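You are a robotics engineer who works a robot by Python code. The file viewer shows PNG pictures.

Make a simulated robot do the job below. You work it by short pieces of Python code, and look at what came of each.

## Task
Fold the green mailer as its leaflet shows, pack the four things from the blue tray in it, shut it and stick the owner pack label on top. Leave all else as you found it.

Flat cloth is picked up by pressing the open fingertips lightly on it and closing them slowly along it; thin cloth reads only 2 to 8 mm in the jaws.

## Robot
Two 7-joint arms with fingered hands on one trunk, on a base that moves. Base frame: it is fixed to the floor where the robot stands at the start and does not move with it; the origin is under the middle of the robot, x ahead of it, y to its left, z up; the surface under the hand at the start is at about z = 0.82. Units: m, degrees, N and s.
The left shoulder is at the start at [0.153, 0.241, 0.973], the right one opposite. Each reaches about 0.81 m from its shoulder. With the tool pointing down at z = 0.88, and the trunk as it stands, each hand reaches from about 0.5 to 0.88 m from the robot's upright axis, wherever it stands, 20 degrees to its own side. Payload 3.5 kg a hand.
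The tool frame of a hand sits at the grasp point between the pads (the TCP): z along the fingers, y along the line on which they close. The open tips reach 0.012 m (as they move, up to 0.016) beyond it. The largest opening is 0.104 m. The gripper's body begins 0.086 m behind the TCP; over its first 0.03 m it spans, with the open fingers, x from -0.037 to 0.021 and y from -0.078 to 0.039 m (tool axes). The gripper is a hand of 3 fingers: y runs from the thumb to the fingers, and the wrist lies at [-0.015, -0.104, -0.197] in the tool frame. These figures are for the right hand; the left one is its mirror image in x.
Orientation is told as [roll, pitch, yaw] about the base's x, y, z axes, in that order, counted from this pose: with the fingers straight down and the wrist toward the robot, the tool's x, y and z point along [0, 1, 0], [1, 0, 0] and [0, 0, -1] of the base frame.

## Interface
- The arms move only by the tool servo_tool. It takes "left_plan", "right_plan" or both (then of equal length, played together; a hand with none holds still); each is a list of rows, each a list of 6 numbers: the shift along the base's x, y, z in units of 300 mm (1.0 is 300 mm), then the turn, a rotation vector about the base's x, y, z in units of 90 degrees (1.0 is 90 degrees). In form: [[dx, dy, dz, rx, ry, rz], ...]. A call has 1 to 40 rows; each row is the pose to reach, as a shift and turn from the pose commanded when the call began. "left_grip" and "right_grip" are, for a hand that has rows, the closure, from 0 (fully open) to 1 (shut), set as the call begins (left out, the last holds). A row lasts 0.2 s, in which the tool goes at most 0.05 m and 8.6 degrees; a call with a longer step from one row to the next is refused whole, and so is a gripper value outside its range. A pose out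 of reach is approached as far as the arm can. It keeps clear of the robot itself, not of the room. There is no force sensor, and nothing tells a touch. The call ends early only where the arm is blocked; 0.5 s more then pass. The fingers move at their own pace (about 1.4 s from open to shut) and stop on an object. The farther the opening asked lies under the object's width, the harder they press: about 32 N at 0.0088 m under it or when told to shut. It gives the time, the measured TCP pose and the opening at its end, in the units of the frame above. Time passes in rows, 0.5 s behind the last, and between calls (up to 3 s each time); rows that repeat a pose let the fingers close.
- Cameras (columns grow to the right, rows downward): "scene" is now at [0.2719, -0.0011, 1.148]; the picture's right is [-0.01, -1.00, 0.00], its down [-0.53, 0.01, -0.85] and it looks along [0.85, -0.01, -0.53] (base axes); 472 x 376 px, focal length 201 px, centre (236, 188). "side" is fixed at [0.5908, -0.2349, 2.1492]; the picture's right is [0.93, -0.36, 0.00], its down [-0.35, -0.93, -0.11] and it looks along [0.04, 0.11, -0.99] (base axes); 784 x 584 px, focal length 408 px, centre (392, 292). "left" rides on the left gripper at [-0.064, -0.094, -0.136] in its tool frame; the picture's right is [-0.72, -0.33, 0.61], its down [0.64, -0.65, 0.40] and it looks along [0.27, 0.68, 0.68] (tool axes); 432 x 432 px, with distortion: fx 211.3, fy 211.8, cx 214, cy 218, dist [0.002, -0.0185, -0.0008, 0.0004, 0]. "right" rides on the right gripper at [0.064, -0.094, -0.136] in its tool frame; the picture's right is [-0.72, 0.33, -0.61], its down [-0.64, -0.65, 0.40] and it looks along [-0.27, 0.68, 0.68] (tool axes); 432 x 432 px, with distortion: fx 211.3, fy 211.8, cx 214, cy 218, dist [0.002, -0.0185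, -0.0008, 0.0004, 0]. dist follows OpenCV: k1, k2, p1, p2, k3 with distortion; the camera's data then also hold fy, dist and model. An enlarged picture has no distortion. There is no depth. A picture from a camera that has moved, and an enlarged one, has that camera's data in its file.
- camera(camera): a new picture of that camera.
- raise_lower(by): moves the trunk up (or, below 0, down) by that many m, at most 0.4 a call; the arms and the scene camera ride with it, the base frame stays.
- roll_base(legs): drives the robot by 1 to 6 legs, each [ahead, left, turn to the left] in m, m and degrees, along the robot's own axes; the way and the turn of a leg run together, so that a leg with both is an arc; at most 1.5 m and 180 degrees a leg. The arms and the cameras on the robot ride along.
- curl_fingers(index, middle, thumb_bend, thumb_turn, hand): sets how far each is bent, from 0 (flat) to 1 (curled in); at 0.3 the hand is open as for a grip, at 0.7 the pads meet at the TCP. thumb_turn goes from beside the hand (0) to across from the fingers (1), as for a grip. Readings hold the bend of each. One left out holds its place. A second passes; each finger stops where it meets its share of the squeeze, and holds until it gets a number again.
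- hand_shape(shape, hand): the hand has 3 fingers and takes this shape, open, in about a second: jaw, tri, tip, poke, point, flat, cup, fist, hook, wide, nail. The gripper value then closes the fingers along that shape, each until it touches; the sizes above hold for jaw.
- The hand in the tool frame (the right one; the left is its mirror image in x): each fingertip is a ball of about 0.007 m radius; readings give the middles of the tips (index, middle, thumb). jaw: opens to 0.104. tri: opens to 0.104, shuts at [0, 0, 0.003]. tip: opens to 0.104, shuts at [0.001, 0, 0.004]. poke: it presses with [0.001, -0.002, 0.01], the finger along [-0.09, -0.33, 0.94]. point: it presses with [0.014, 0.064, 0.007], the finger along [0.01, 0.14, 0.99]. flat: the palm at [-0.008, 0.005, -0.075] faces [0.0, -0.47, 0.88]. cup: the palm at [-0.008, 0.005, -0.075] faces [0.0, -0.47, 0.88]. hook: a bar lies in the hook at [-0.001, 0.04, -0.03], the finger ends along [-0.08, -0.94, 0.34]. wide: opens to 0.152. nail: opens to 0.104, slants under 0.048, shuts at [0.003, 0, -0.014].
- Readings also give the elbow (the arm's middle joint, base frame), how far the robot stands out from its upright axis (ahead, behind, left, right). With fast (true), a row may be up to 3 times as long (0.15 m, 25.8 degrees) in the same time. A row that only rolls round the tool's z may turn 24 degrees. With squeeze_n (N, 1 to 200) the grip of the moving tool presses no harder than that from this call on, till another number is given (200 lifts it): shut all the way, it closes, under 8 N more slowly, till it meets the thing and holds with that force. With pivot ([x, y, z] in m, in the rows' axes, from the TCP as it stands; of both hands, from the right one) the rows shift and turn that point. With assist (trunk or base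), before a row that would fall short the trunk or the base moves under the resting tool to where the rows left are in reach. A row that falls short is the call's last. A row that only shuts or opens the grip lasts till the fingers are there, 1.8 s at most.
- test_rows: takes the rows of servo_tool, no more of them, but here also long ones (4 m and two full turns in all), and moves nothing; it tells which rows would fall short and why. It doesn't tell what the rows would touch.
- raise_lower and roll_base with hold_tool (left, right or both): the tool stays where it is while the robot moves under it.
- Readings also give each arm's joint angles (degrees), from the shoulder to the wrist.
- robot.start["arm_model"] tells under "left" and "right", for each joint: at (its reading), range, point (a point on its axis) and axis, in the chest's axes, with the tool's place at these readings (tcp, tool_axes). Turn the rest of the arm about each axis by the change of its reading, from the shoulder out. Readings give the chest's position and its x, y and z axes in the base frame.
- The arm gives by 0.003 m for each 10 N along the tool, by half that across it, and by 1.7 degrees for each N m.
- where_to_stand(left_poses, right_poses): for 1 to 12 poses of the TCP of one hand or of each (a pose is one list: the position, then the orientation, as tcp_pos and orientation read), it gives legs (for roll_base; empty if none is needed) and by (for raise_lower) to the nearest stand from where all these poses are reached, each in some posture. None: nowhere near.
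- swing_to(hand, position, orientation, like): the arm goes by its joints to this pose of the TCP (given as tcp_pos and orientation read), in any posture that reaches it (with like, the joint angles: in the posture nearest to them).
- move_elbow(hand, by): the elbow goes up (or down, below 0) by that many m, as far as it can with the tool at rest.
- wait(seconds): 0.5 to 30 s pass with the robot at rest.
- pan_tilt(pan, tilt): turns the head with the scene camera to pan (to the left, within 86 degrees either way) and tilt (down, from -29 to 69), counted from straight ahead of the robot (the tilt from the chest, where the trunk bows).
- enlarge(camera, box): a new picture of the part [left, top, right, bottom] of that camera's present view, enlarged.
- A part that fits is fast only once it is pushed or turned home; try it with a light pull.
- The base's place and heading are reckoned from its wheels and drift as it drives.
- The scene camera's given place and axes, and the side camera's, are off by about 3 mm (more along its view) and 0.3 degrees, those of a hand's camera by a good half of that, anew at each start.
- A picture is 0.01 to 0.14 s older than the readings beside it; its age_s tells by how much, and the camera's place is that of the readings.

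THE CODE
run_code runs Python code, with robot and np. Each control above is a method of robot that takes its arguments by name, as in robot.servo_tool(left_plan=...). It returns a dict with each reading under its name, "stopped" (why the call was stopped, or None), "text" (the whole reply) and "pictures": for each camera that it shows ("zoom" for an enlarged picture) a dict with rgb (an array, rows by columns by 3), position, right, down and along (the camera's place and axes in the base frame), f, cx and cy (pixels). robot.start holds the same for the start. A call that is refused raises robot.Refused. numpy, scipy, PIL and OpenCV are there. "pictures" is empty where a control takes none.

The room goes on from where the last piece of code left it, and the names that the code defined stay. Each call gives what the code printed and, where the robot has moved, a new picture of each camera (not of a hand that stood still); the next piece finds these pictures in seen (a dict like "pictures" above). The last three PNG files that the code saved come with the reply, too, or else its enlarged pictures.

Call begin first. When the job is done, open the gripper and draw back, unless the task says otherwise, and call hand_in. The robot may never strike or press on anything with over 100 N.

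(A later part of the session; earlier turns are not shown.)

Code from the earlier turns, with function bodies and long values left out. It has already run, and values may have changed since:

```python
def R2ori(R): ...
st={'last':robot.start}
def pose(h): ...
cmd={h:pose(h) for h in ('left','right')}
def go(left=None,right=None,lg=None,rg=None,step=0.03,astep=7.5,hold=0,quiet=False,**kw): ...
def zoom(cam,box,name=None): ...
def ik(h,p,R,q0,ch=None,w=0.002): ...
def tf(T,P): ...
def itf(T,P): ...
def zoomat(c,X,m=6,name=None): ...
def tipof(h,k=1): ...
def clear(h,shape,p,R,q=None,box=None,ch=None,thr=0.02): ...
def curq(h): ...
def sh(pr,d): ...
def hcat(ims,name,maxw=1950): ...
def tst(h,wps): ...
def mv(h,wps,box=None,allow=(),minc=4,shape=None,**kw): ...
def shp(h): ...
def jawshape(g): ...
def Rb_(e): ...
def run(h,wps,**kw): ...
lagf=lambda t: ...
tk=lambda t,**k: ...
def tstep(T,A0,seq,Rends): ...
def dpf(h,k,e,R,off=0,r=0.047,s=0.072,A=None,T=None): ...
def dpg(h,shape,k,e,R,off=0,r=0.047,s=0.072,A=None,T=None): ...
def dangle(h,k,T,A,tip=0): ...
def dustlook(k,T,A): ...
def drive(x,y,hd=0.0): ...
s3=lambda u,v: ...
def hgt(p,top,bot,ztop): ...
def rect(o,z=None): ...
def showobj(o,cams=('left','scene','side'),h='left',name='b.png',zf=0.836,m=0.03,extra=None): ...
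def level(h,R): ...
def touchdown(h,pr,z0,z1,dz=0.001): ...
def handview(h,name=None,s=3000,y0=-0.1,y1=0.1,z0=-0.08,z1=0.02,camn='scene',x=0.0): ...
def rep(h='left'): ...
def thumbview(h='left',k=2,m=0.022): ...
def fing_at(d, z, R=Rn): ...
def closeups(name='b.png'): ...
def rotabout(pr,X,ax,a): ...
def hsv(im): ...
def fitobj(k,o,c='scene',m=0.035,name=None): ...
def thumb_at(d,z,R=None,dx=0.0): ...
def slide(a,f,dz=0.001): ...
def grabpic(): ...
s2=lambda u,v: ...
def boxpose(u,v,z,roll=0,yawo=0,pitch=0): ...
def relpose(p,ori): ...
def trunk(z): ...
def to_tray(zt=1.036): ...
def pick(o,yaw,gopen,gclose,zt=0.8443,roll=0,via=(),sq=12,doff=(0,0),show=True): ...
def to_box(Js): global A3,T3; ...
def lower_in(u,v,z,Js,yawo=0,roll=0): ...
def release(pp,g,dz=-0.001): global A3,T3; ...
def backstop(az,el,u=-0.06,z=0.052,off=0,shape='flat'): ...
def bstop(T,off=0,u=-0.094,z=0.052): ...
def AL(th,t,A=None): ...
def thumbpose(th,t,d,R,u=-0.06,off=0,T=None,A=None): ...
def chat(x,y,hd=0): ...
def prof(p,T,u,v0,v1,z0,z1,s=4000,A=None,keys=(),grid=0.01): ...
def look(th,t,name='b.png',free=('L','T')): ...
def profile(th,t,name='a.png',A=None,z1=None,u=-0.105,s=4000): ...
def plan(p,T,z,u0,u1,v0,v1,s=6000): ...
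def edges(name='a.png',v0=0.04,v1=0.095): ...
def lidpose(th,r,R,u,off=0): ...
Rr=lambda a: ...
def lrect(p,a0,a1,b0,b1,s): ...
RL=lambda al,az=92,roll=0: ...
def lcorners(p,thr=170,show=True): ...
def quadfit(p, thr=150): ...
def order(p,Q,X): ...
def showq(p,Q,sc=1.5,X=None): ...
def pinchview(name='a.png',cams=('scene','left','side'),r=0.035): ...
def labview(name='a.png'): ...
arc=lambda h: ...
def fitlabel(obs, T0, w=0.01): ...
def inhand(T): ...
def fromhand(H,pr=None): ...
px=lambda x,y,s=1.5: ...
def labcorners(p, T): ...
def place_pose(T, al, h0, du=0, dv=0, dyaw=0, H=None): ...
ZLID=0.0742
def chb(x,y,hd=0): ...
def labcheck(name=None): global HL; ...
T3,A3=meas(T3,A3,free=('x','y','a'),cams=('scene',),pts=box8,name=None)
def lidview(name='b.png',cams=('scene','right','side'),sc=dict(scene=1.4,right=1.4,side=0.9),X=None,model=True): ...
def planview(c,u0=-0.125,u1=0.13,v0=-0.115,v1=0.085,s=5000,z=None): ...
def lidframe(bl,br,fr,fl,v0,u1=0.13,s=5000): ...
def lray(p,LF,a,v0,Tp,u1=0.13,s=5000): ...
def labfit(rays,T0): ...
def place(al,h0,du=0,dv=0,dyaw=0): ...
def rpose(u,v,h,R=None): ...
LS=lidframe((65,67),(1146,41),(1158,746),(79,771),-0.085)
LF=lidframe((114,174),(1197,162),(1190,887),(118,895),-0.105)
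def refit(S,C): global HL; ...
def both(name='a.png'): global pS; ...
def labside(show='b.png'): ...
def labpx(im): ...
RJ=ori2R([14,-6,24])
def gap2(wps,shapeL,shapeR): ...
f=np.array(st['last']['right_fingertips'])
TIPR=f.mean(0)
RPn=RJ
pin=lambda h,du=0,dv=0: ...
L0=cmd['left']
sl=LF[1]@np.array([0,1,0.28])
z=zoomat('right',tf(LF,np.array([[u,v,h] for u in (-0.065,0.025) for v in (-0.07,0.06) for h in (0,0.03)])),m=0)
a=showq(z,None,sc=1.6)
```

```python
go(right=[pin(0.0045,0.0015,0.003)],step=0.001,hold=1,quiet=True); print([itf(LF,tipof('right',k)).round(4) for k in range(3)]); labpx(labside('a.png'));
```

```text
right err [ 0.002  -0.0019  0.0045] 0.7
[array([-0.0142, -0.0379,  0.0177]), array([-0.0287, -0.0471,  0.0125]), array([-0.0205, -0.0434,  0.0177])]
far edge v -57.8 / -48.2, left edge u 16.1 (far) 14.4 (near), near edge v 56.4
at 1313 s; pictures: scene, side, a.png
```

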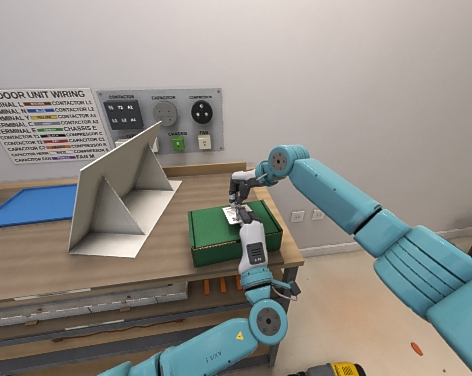

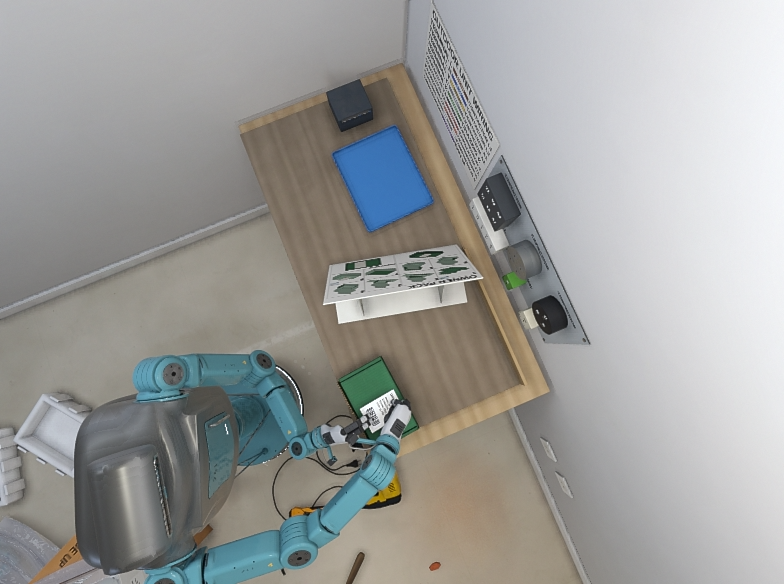

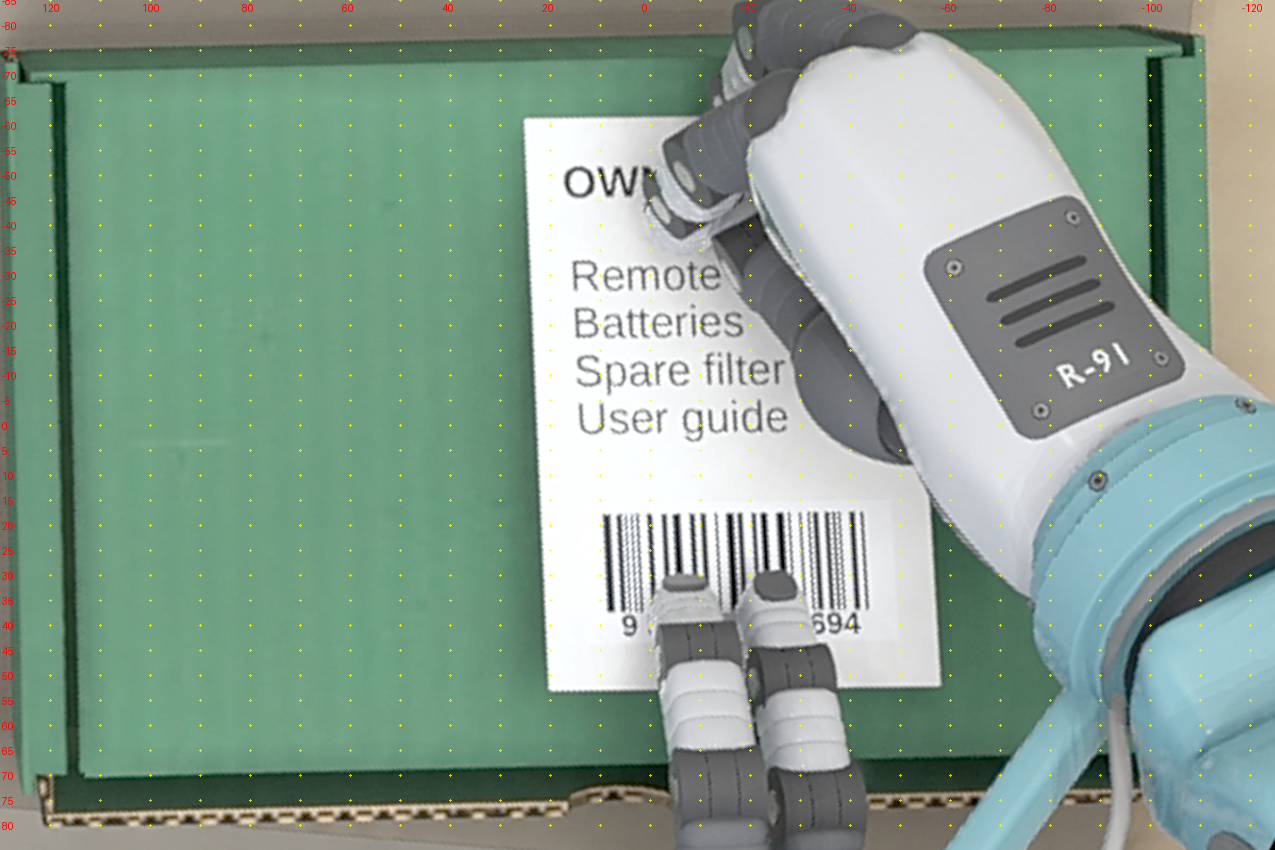

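```python
def lidback(im):
    g=np.asarray(im).astype(float).sum(2); ys=[np.argmax(np.diff(g[35:90,x:x+12].mean(1))[15:])+50.5 for x in (200,300,400)]; 
    yf=[np.argmin(np.diff(g[745:790,x:x+12].mean(1)))+745.5 for x in (200,300,400)]
    f=lambda x,y:itf(LS,tf(T3,[0.13-x/5000,-0.085+y/5000,ZLID]))*1000
    b=np.median([f(x+6,y)[1] for x,y in zip((200,300,400),ys)]); fr=np.median([f(x+6,y)[1] for x,y in zip((200,300,400),yf)]); print('lid back %.1f front %.1f'%(b,fr)); return b,fr
def farv(im):
    o=labpx(im); b,fr=lidback(im); v=itf(LS,tf(T3,[0.13-570/5000,-0.085+o['farL']/5000,ZLID]))[1]*1000-(b+fr)/2; print('far edge from the lid centre %.1f'%v); return v/1000
go(right=[pin(0.013,0.0015,0.003)],step=0.003,quiet=True); v=farv(labside(None))
dv=np.clip(-0.0556-v,0,0.005); print(dv)
go(left=[sh(cmd['left'],LF[1]@[0.0005,dv,0])],step=0.002,quiet=True); v=farv(labside(None))
go(right=[pin(0.0075,0.0015,0.003)],step=0.003,quiet=True); print([itf(LF,tipof('right',k)).round(4) for k in range(3)],pose('right')[0]-cmd['right'][0]); v=farv(labside('a.png'))
```

```text
far edge v -55.8 / -47.4, left edge u 16.7 (far) 15.4 (near), near edge v 58.2
lid back -69.6 front 71.4
far edge from the lid centre -56.7
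0.0010736493030780378
left err [ 0.0005  0.0029 -0.0009] 0.1
far edge v -55.6 / -48.6, left edge u 16.9 (far) 16.4 (near), near edge v 58.4
lid back -69.6 front 71.4
far edge from the lid centre -56.5
[array([-0.0136, -0.0347,  0.0168]), array([-0.0281, -0.0438,  0.0116]), array([-0.0199, -0.0401,  0.0168])] [-0.0013 -0.0017  0.0006]
far edge v -55.8 / -46.8, left edge u 16.9 (far) 16.8 (near), near edge v 58.4
lid back -69.6 front 71.4
far edge from the lid centre -56.7
at 1316 s; pictures: scene, side, a.png
```

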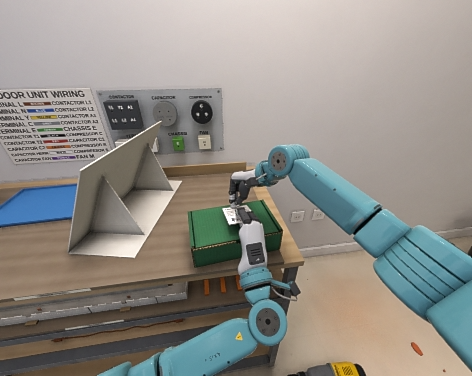

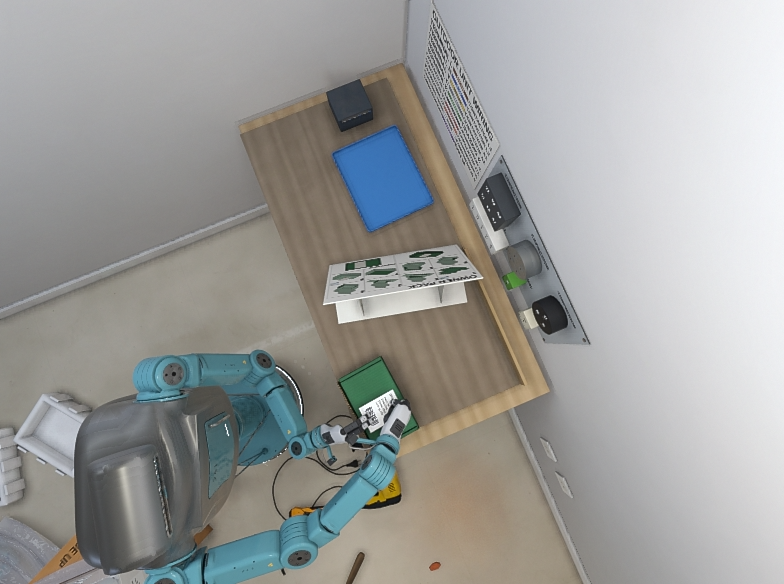

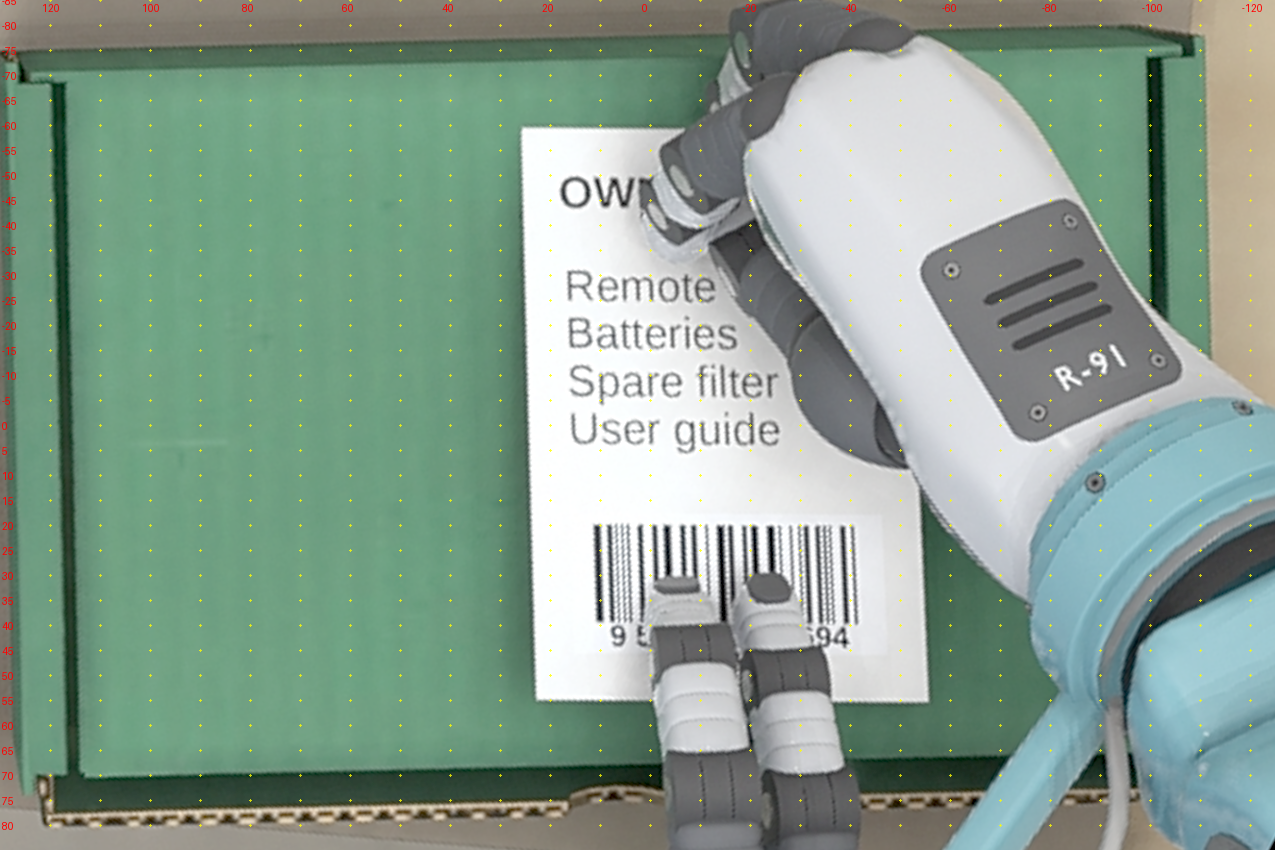

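```python
go(left=[sh(cmd['left'],LF[1]@[-0.003,0.0,0])],step=0.0015,quiet=True); labpx(labside(None))
go(right=[pin(0.0062,0.0015,0.003)],step=0.003,quiet=True)
L0=cmd['left']; W=[sh(L0,sl*0.010),sh(L0,sl*0.010+LF[1]@[0,0.012,0]),sh(L0,sl*0.010+LF[1]@[0,0.04,0])]
mv('left',W,shape=jawshape(0.93),box=(T3,A3),minc=2,step=0.005,hold=1) if False else (print(clear('left',jawshape(0.93),*W[-1],box=(T3,A3),thr=0.03)),run('left',W,step=0.005,hold=1)); rep()
print([itf(LF,tipof('right',k)).round(4) for k in range(3)]); v=farv(labside('a.png'))
z=zoomat('right',tf(LF,np.array([[u,v,h] for u in (-0.065,0.025) for v in (-0.07,0.08) for h in (0,0.03)])),m=0); a=showq(z,None,sc=1.6)
z=zoomat('scene',tf(LF,np.array([[u,v,h] for u in (-0.08,0.03) for v in (-0.07,0.08) for h in (0,0.02)])),m=0); hcat([a,showq(z,None,sc=1.6)],'b.png')
```

```text
left err [-0.      0.0022 -0.0018] 0.2
far edge v -55.6 / -46.6, left edge u 16.9 (far) 16.6 (near), near edge v 58.6
right err [-0.0012 -0.0017  0.0017] 0.5
{'F': 23, 'L': 30, 'T': 30}
w 0.0057 err [ 0.0012 -0.0002 -0.0003] tips [[0.4018, -0.4481, 0.9535], [0.3999, -0.431, 0.9539], [0.3957, -0.4426, 0.9332]] [0.68, 0.68, 0.68, 1.0]
[array([-0.013 , -0.0349,  0.0136]), array([-0.0275, -0.0439,  0.0084]), array([-0.0194, -0.0403,  0.0136])]
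far edge v -56.2 / -46.0, left edge u 16.9 (far) 22.6 (near), near edge v 57.8
lid back -69.6 front 71.4
far edge from the lid centre -57.1
at 1320 s; pictures: scene, right, left, side, a.png, b.png
```

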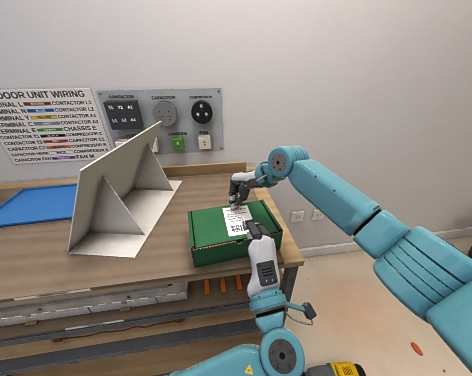

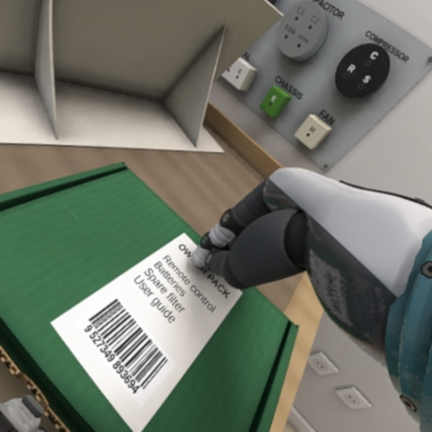

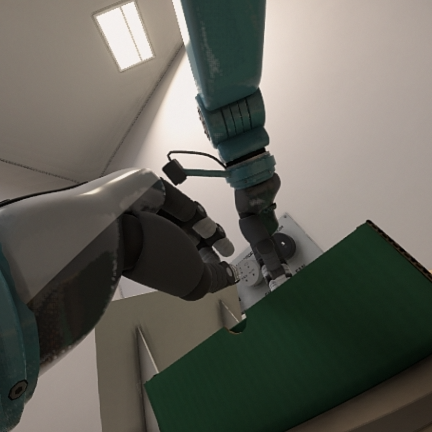

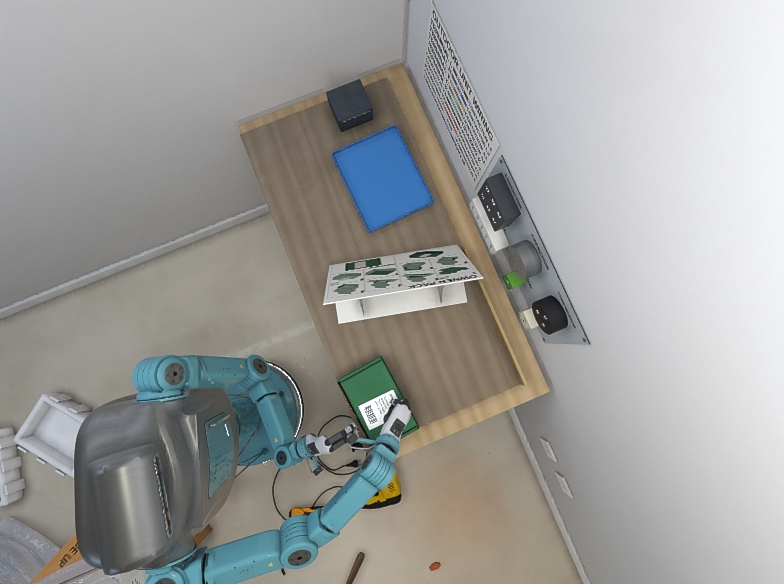

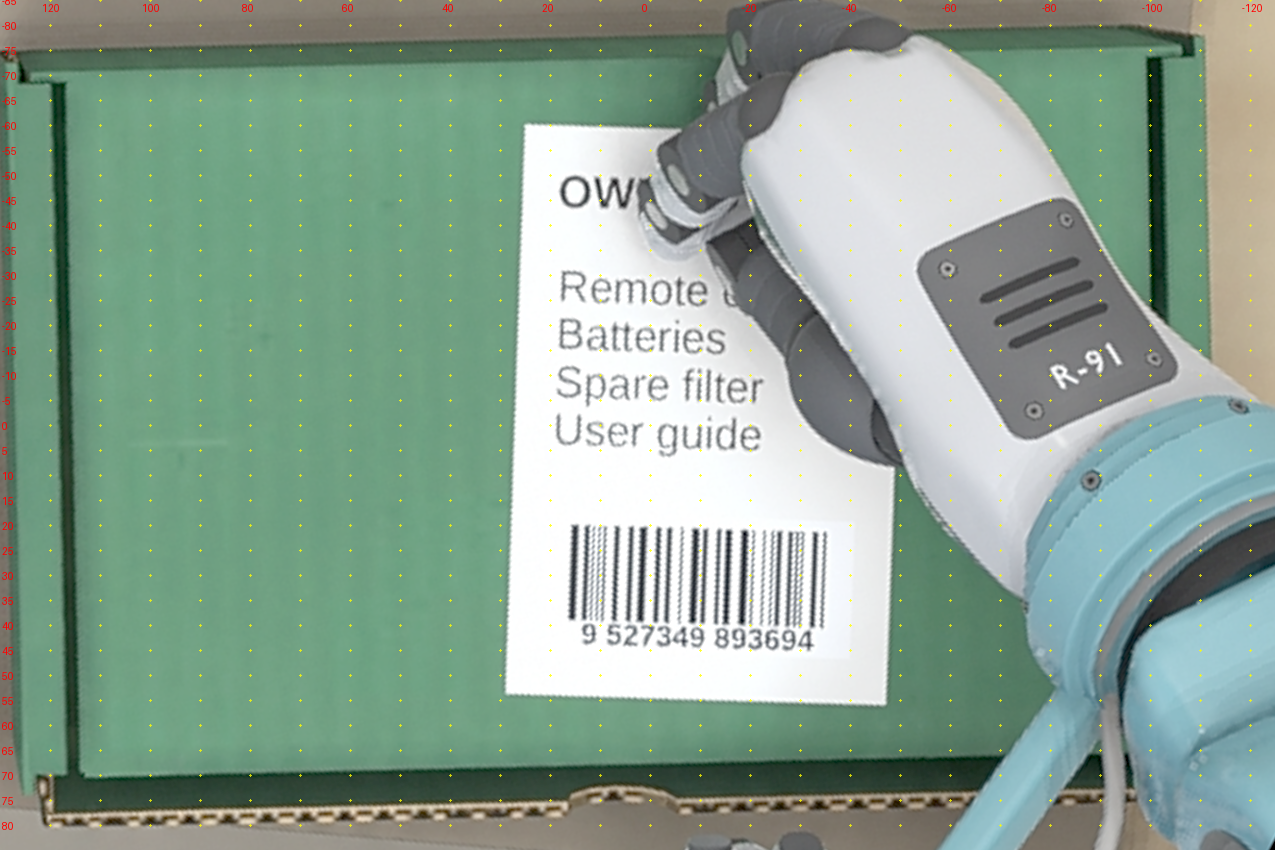

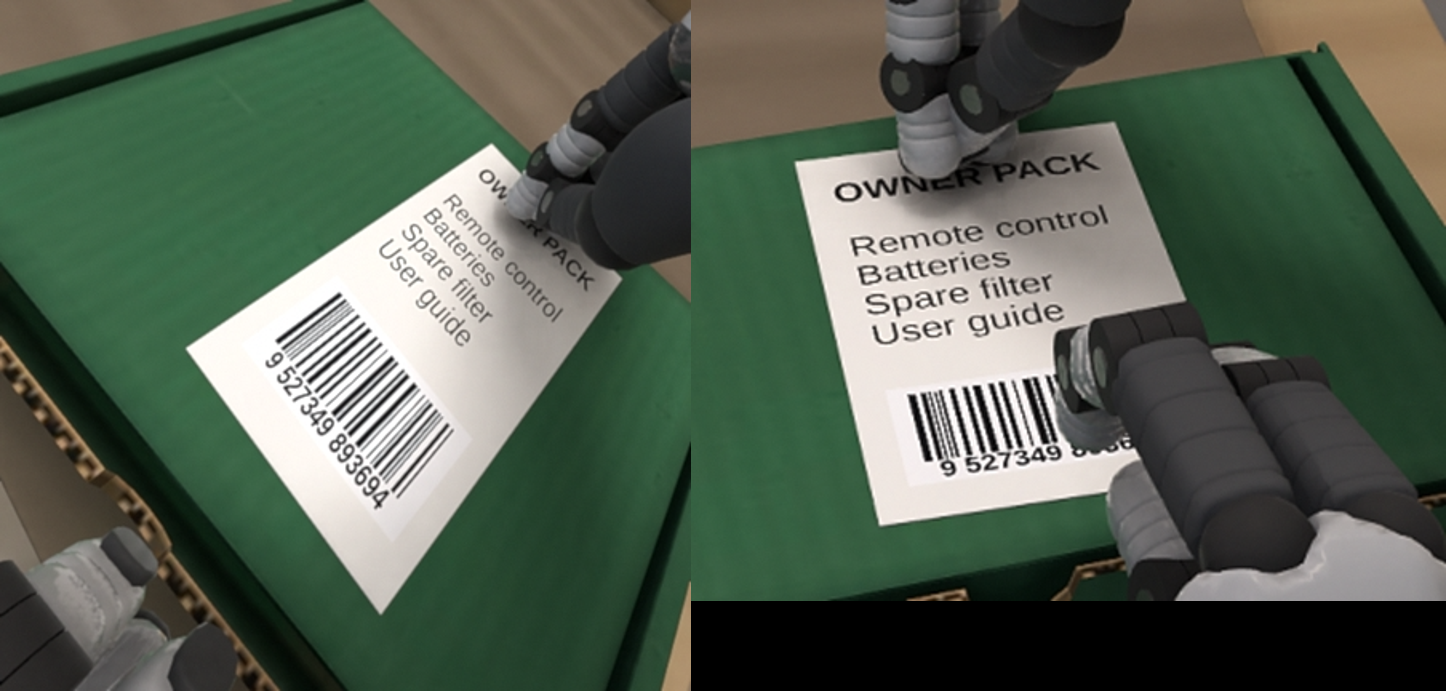

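```python
print(rep('right')); print(rep('left'))
r=robot.camera(camera='side')
r2=robot.camera(camera='scene')
r3=robot.camera(camera='right')
r4=robot.camera(camera='left')
from PIL import Image
Image.fromarray(r2['pictures']['scene']['rgb']).resize((944,752)).save('a.png')
Image.fromarray(np.hstack([r3['pictures']['right']['rgb'],r4['pictures']['left']['rgb']])).resize((1728,864)).save('b.png')
Image.fromarray(r['pictures']['side']['rgb']).resize((1568,1168)).save('c.png')
print(r['text'])
```

```text
w 0.0000 err [-0.0012 -0.0011 -0.0013] tips [[0.5207, -0.4177, 0.9208], [0.5315, -0.431, 0.9156], [0.5269, -0.4233, 0.9208]] [0.72, 0.71, 0.73, 1.0]
None
w 0.0057 err [ 0.0012 -0.0002 -0.0003] tips [[0.4018, -0.4481, 0.9535], [0.3999, -0.431, 0.9539], [0.3957, -0.4426, 0.9332]] [0.68, 0.68, 0.68, 1.0]
None
taken
at 1320 s; pictures: a.png, b.png, c.png
```

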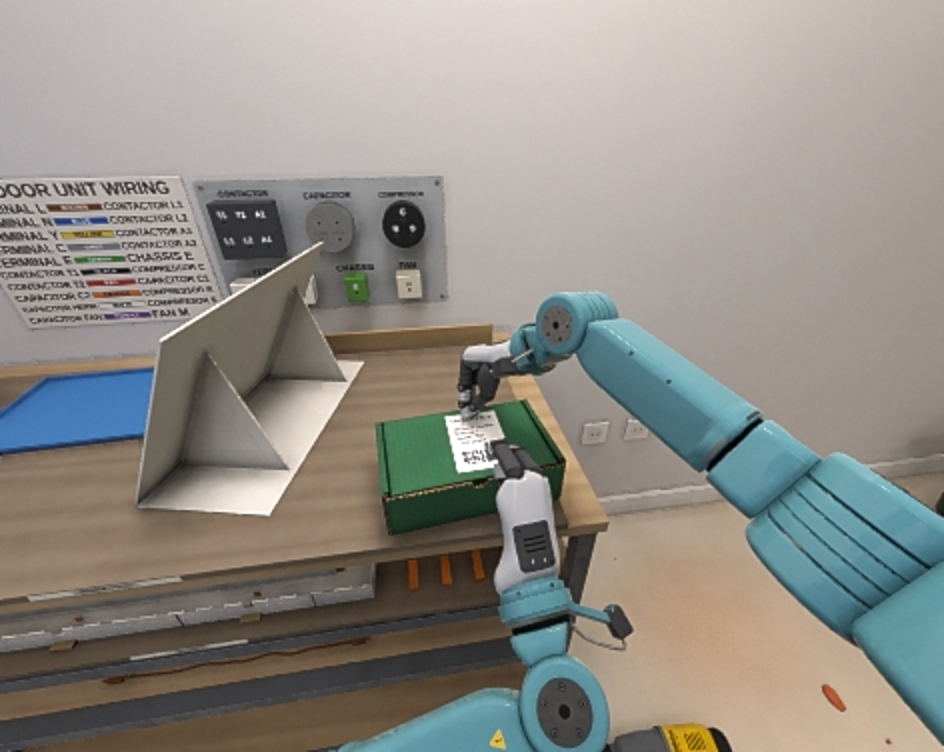

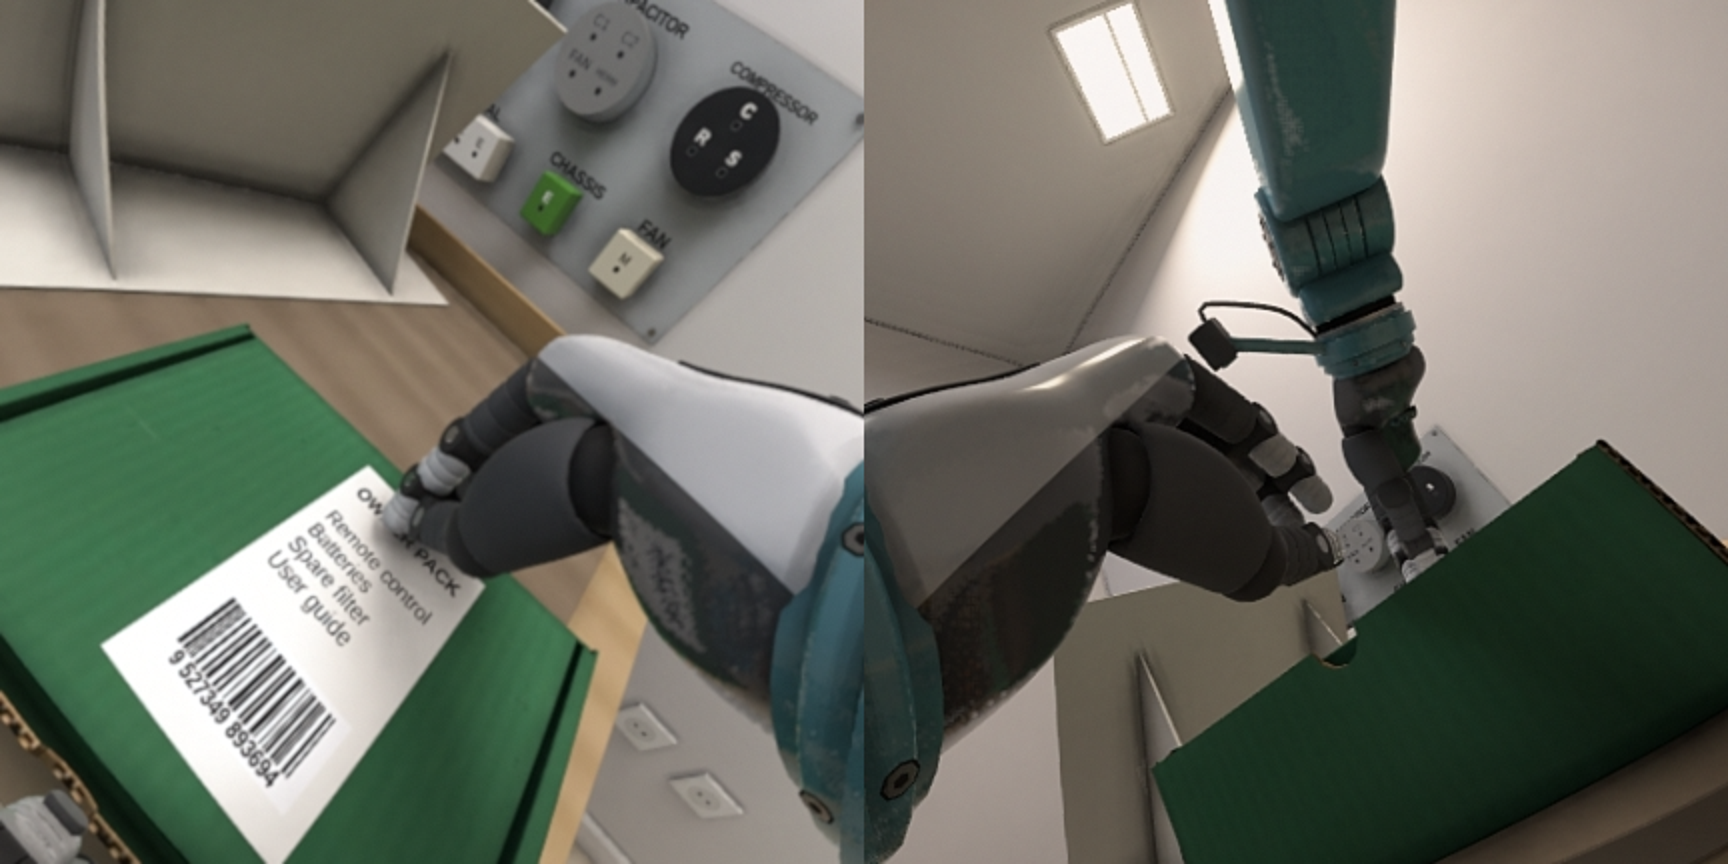

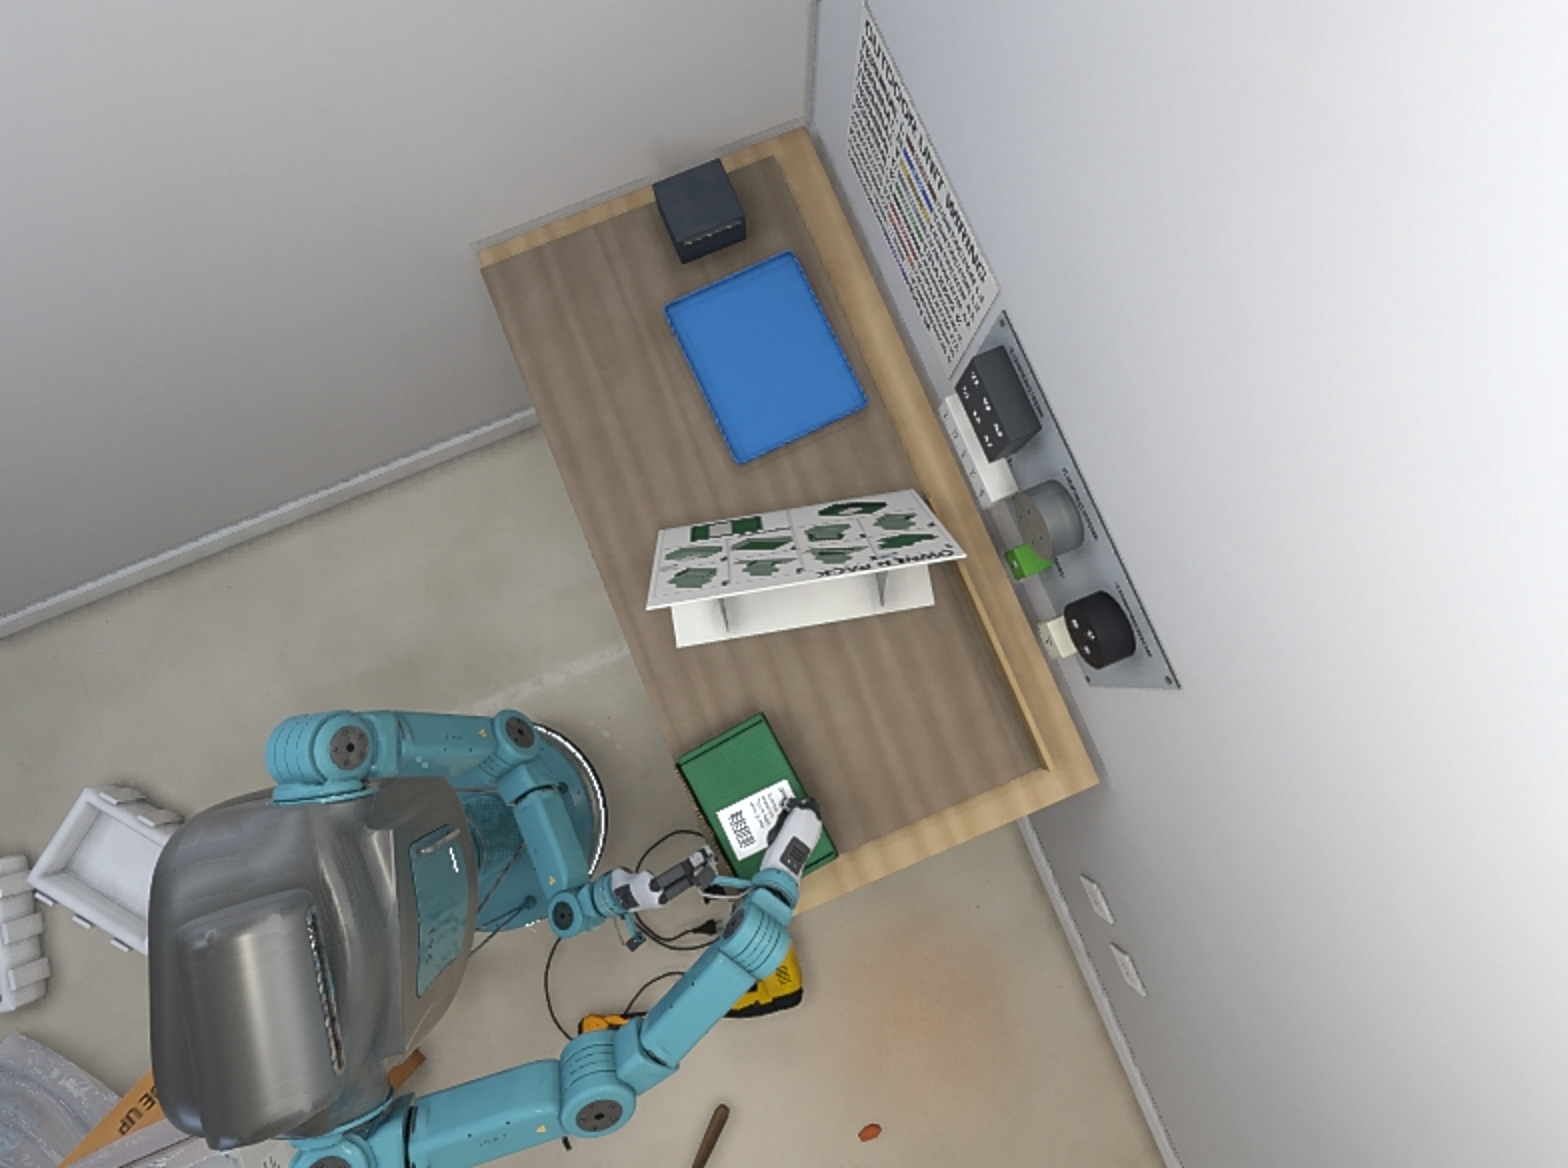

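```python
run('right',[pin(0.012,0.0015,0.003),pin(0.035,0.0015,0.003)],step=0.004)
im=labside('b.png'); labpx(im); lidback(im)
p,R=pose('left'); print(p,R2ori(R),curq('left'))
for d in ([-0.06,0.02,0],[-0.10,0.10,0.0],[-0.12,0.2,0.0],[-0.08,0.25,0.02]):
    print(d, tst('left',[(p+np.array(d),R)]))
```

```text
far edge v -56.4 / -50.2, left edge u 16.9 (far) 22.6 (near), near edge v 57.8
lid back -69.6 front 71.4
[ 0.3952 -0.4427  0.9449] [  6.1 -77.7   1.2] [ 36.   -1.3 -63.1  95.2 -93.  -82.8  74. ]
[-0.06, 0.02, 0] True
left hand would fall short: row 5 (row 5: the arm would meet the robot's body; short by 0.01 m and 0.0 degrees; the last pose is in reach with the trunk moved by 0.05 m; with assist the robot looks for a place from which the rows are in reach)
[-0.1, 0.1, 0.0] False
left hand would fall short: row 7, 8 (row 7: the arm would meet the robot's body; short by 0.028 m and 0.0 degrees; the last pose is in reach with the trunk moved by 0.05 m; with assist the robot looks for a place from which the rows are in reach)
[-0.12, 0.2, 0.0] False
[-0.08, 0.25, 0.02] True
at 1322 s; pictures: scene, right, side, b.png
```

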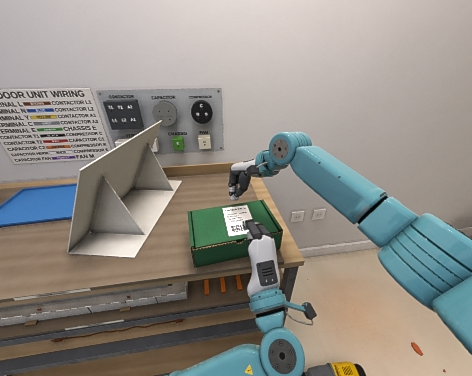

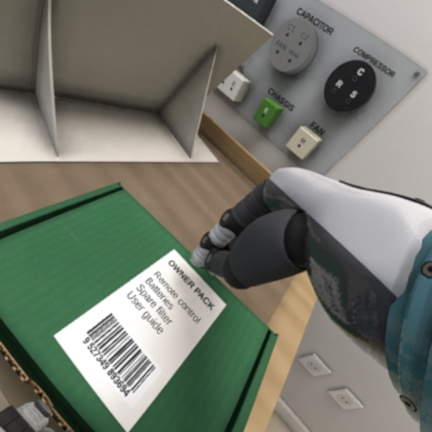

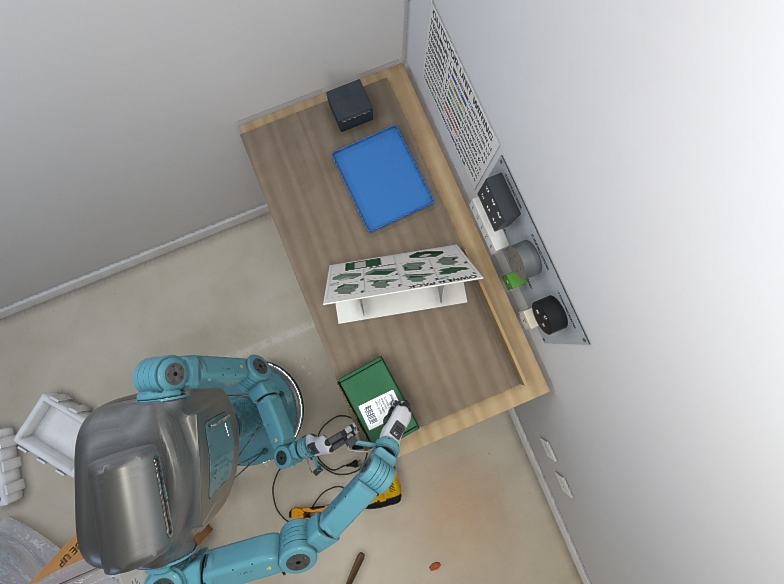

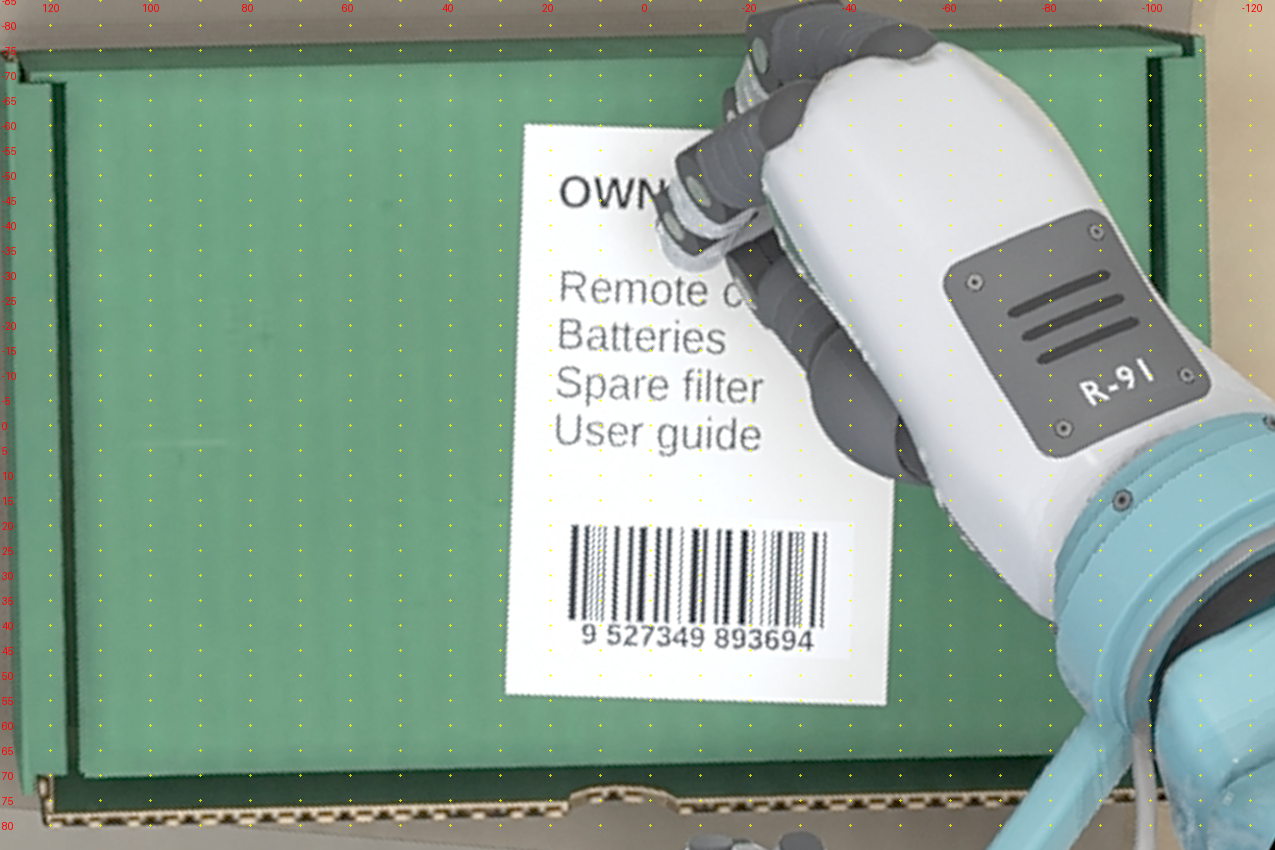

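```python
p,R=pose('left')
w=[(p+np.array([-0.05,0.02,0.0]),R),(p+np.array([-0.06,0.12,0.015]),R),(p+np.array([-0.07,0.22,0.025]),R)]
mv('left',w,box=(T3,A3),step=0.02)
rep('left'); print(curq('left'))
# reach check for the press points
for u,v in [(-0.0185,0.0),(-0.0185,0.042),(0.008,0.045),(-0.043,0.047),(0.005,-0.045),(-0.047,-0.043)]:
    p_,R_=rpose(u,v,0.003); q,e=ik('right',p_,R_,curq('right')); print(u,v,np.round(q),e,clear('right',shp('right'),p_,R_,q,(T3,A3),thr=0.02))
print(TIPR,R2ori(RPn))
```

```text
left clear {} arms 60 reach True
w 0.0057 err [ 0.0017  0.0011 -0.0001] tips [[0.3335, -0.2271, 0.9785], [0.3316, -0.21, 0.9789], [0.3274, -0.2216, 0.9582]] [0.68, 0.68, 0.68, 1.0]
[ 16.7  39.3 -61.3 141.8 -92.9 -87.7  71.5]
-0.0185 0.0 [ 86.   9. -62.  69.  67. -61.  17.] 0.000850448844326344 {'F': 14, 'B': 9, 'L': -1, 'T': 5}
-0.0185 0.042 [ 83.  15. -62.  84.  64. -64.  25.] 0.0012259964383014364 {'F': 13, 'L': 6}
0.008 0.045 [ 82.  13. -63.  86.  61. -65.  29.] 0.0013147556734440723 {'F': 16, 'L': 6}
-0.043 0.047 [ 82.  19. -61.  86.  66. -64.  22.] 0.0011891764621073497 {'F': 17, 'L': 6}
0.005 -0.045 [ 90.  -3. -62.  47.  70. -58.   7.] 7.626070495518627e-05 {'L': -2}
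-0.047 -0.043 [ 90.   2. -60.  47.  73. -59.   1.] 0.00021835175366721114 {'L': -2}
[-0.0025  0.0006  0.0021] [14. -6. 24.]
at 1325 s; pictures: scene, left, side
```

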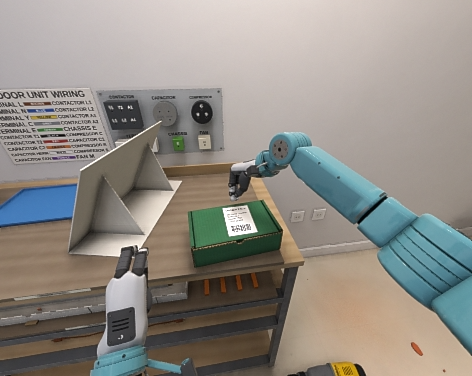

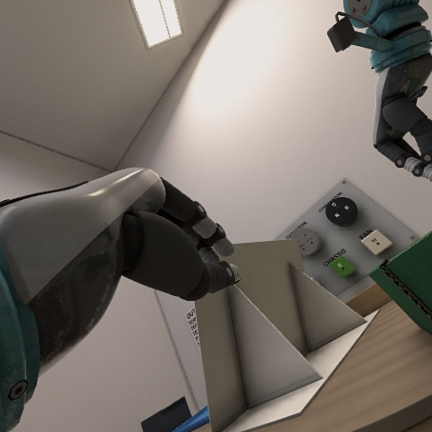

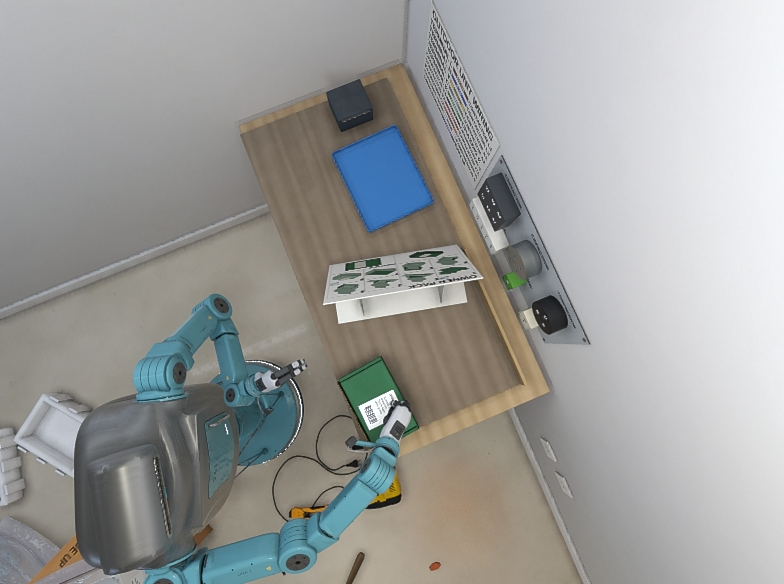

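```python
def tipsL():
    return [ (itf(LF,tipof('right',k))*1000).round(1).tolist() for k in range(3)]
run('right',[rpose(-0.012,0.040,0.02)],step=0.015)
for h in (0.010,0.006,0.0045):
    run('right',[rpose(-0.012,0.040,h)],step=0.003,hold=1)
    print(h,((pose('right')[0]-cmd['right'][0])*1000).round(1),tipsL(),st['last']['right_bend'])
z=zoomat('scene',tf(LF,np.array([[u,v,hh] for u in (-0.09,0.06) for v in (-0.07,0.08) for hh in (-0.02,0.03)])),m=0)
Image.fromarray(z['rgb']).save('a.png')
im=labside('b.png')
```

```text
0.01 [ 0.2  1.4 -0.2] [[-3.7, 44.5, 18.5], [-18.2, 35.4, 13.3], [-10.0, 39.0, 18.5]] [0.72, 0.71, 0.73, 1.0]
0.006 [-0.6 -0.4 -0. ] [[-5.4, 45.5, 14.7], [-19.9, 36.4, 9.5], [-11.7, 40.0, 14.7]] [0.72, 0.71, 0.73, 1.0]
0.0045 [ 0.1  0.4 -1.3] [[-4.6, 44.7, 11.9], [-19.1, 35.6, 6.7], [-11.0, 39.3, 11.9]] [0.72, 0.71, 0.73, 1.0]
at 1329 s; pictures: scene, right, side, a.png, b.png
```

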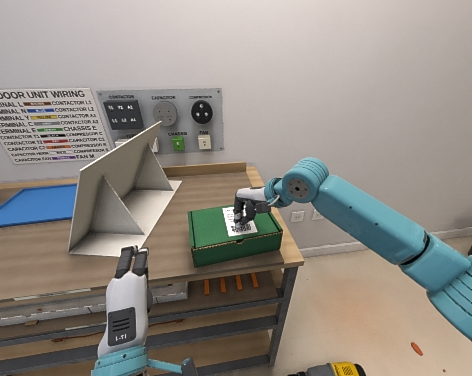

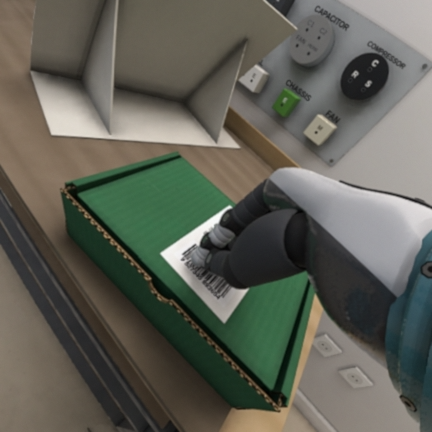

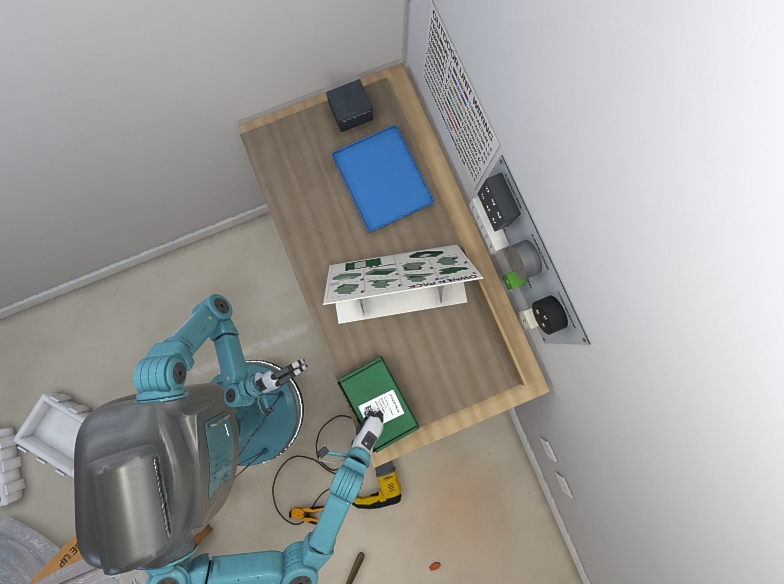

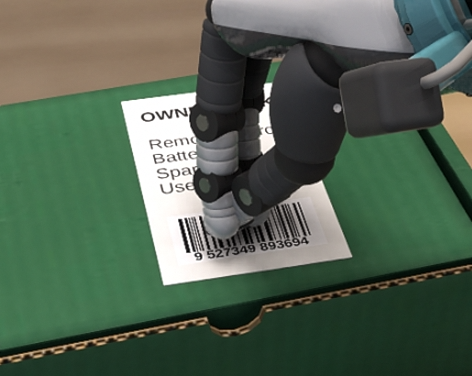

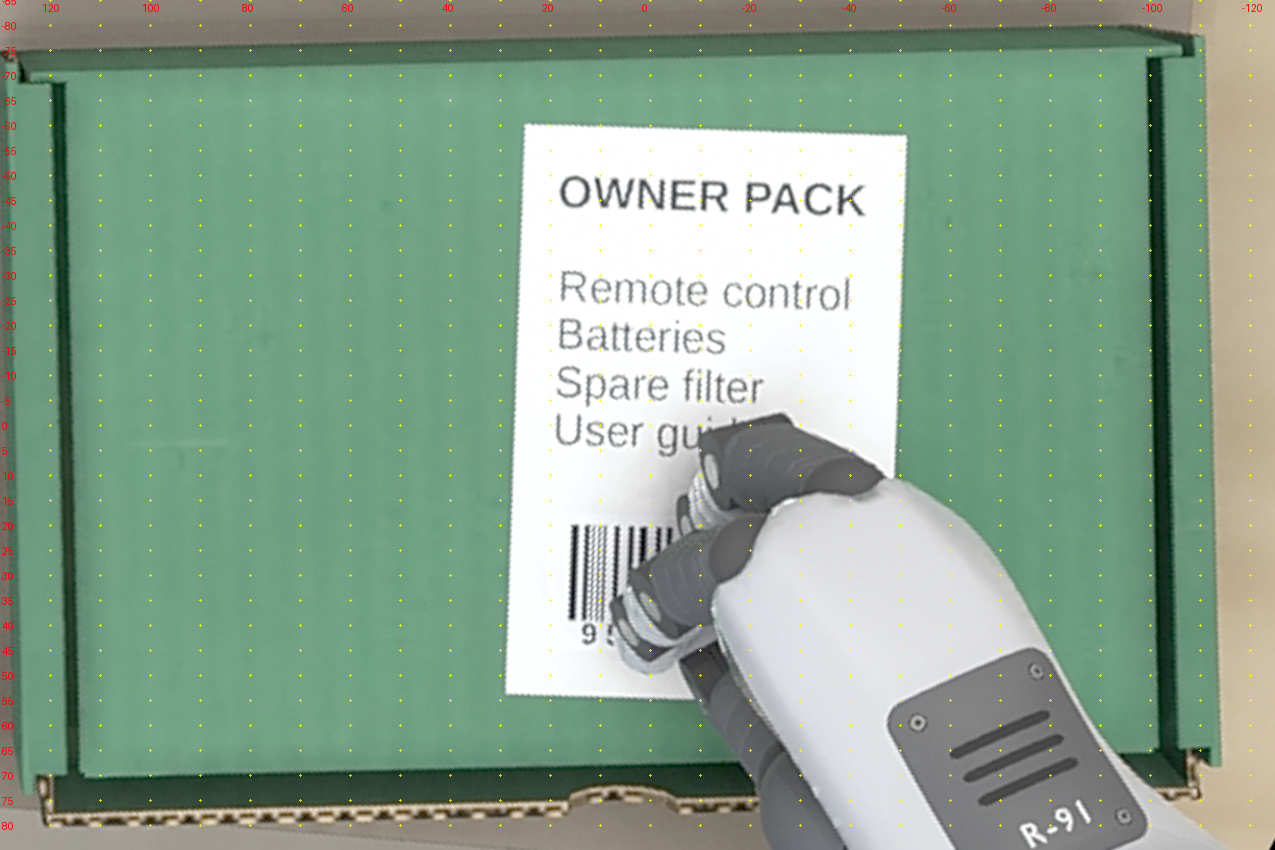

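```python
run('right',[rpose(-0.012,0.040,0.003)],step=0.003,hold=1)
print(((pose('right')[0]-cmd['right'][0])*1000).round(1),tipsL())
run('right',[rpose(-0.015,0.040,0.003)],step=0.001,hold=1)
print(((pose('right')[0]-cmd['right'][0])*1000).round(1),tipsL())
im=labside('b.png'); 
try:
    labpx(im); lidback(im)
except Exception as e: print(e)
```

```text
[ 0.1 -0.6 -0.7] [[-5.6, 44.8, 11.0], [-20.1, 35.7, 5.8], [-12.0, 39.4, 11.0]]
[-0.7 -1.4  0.2] [[-9.4, 45.7, 11.9], [-23.9, 36.6, 6.7], [-15.7, 40.2, 11.9]]
far edge v -56.4 / -53.2, left edge u 16.9 (far) 22.5 (near), near edge v 57.8
lid back -69.6 front 71.4
at 1330 s; pictures: scene, right, side, b.png
```

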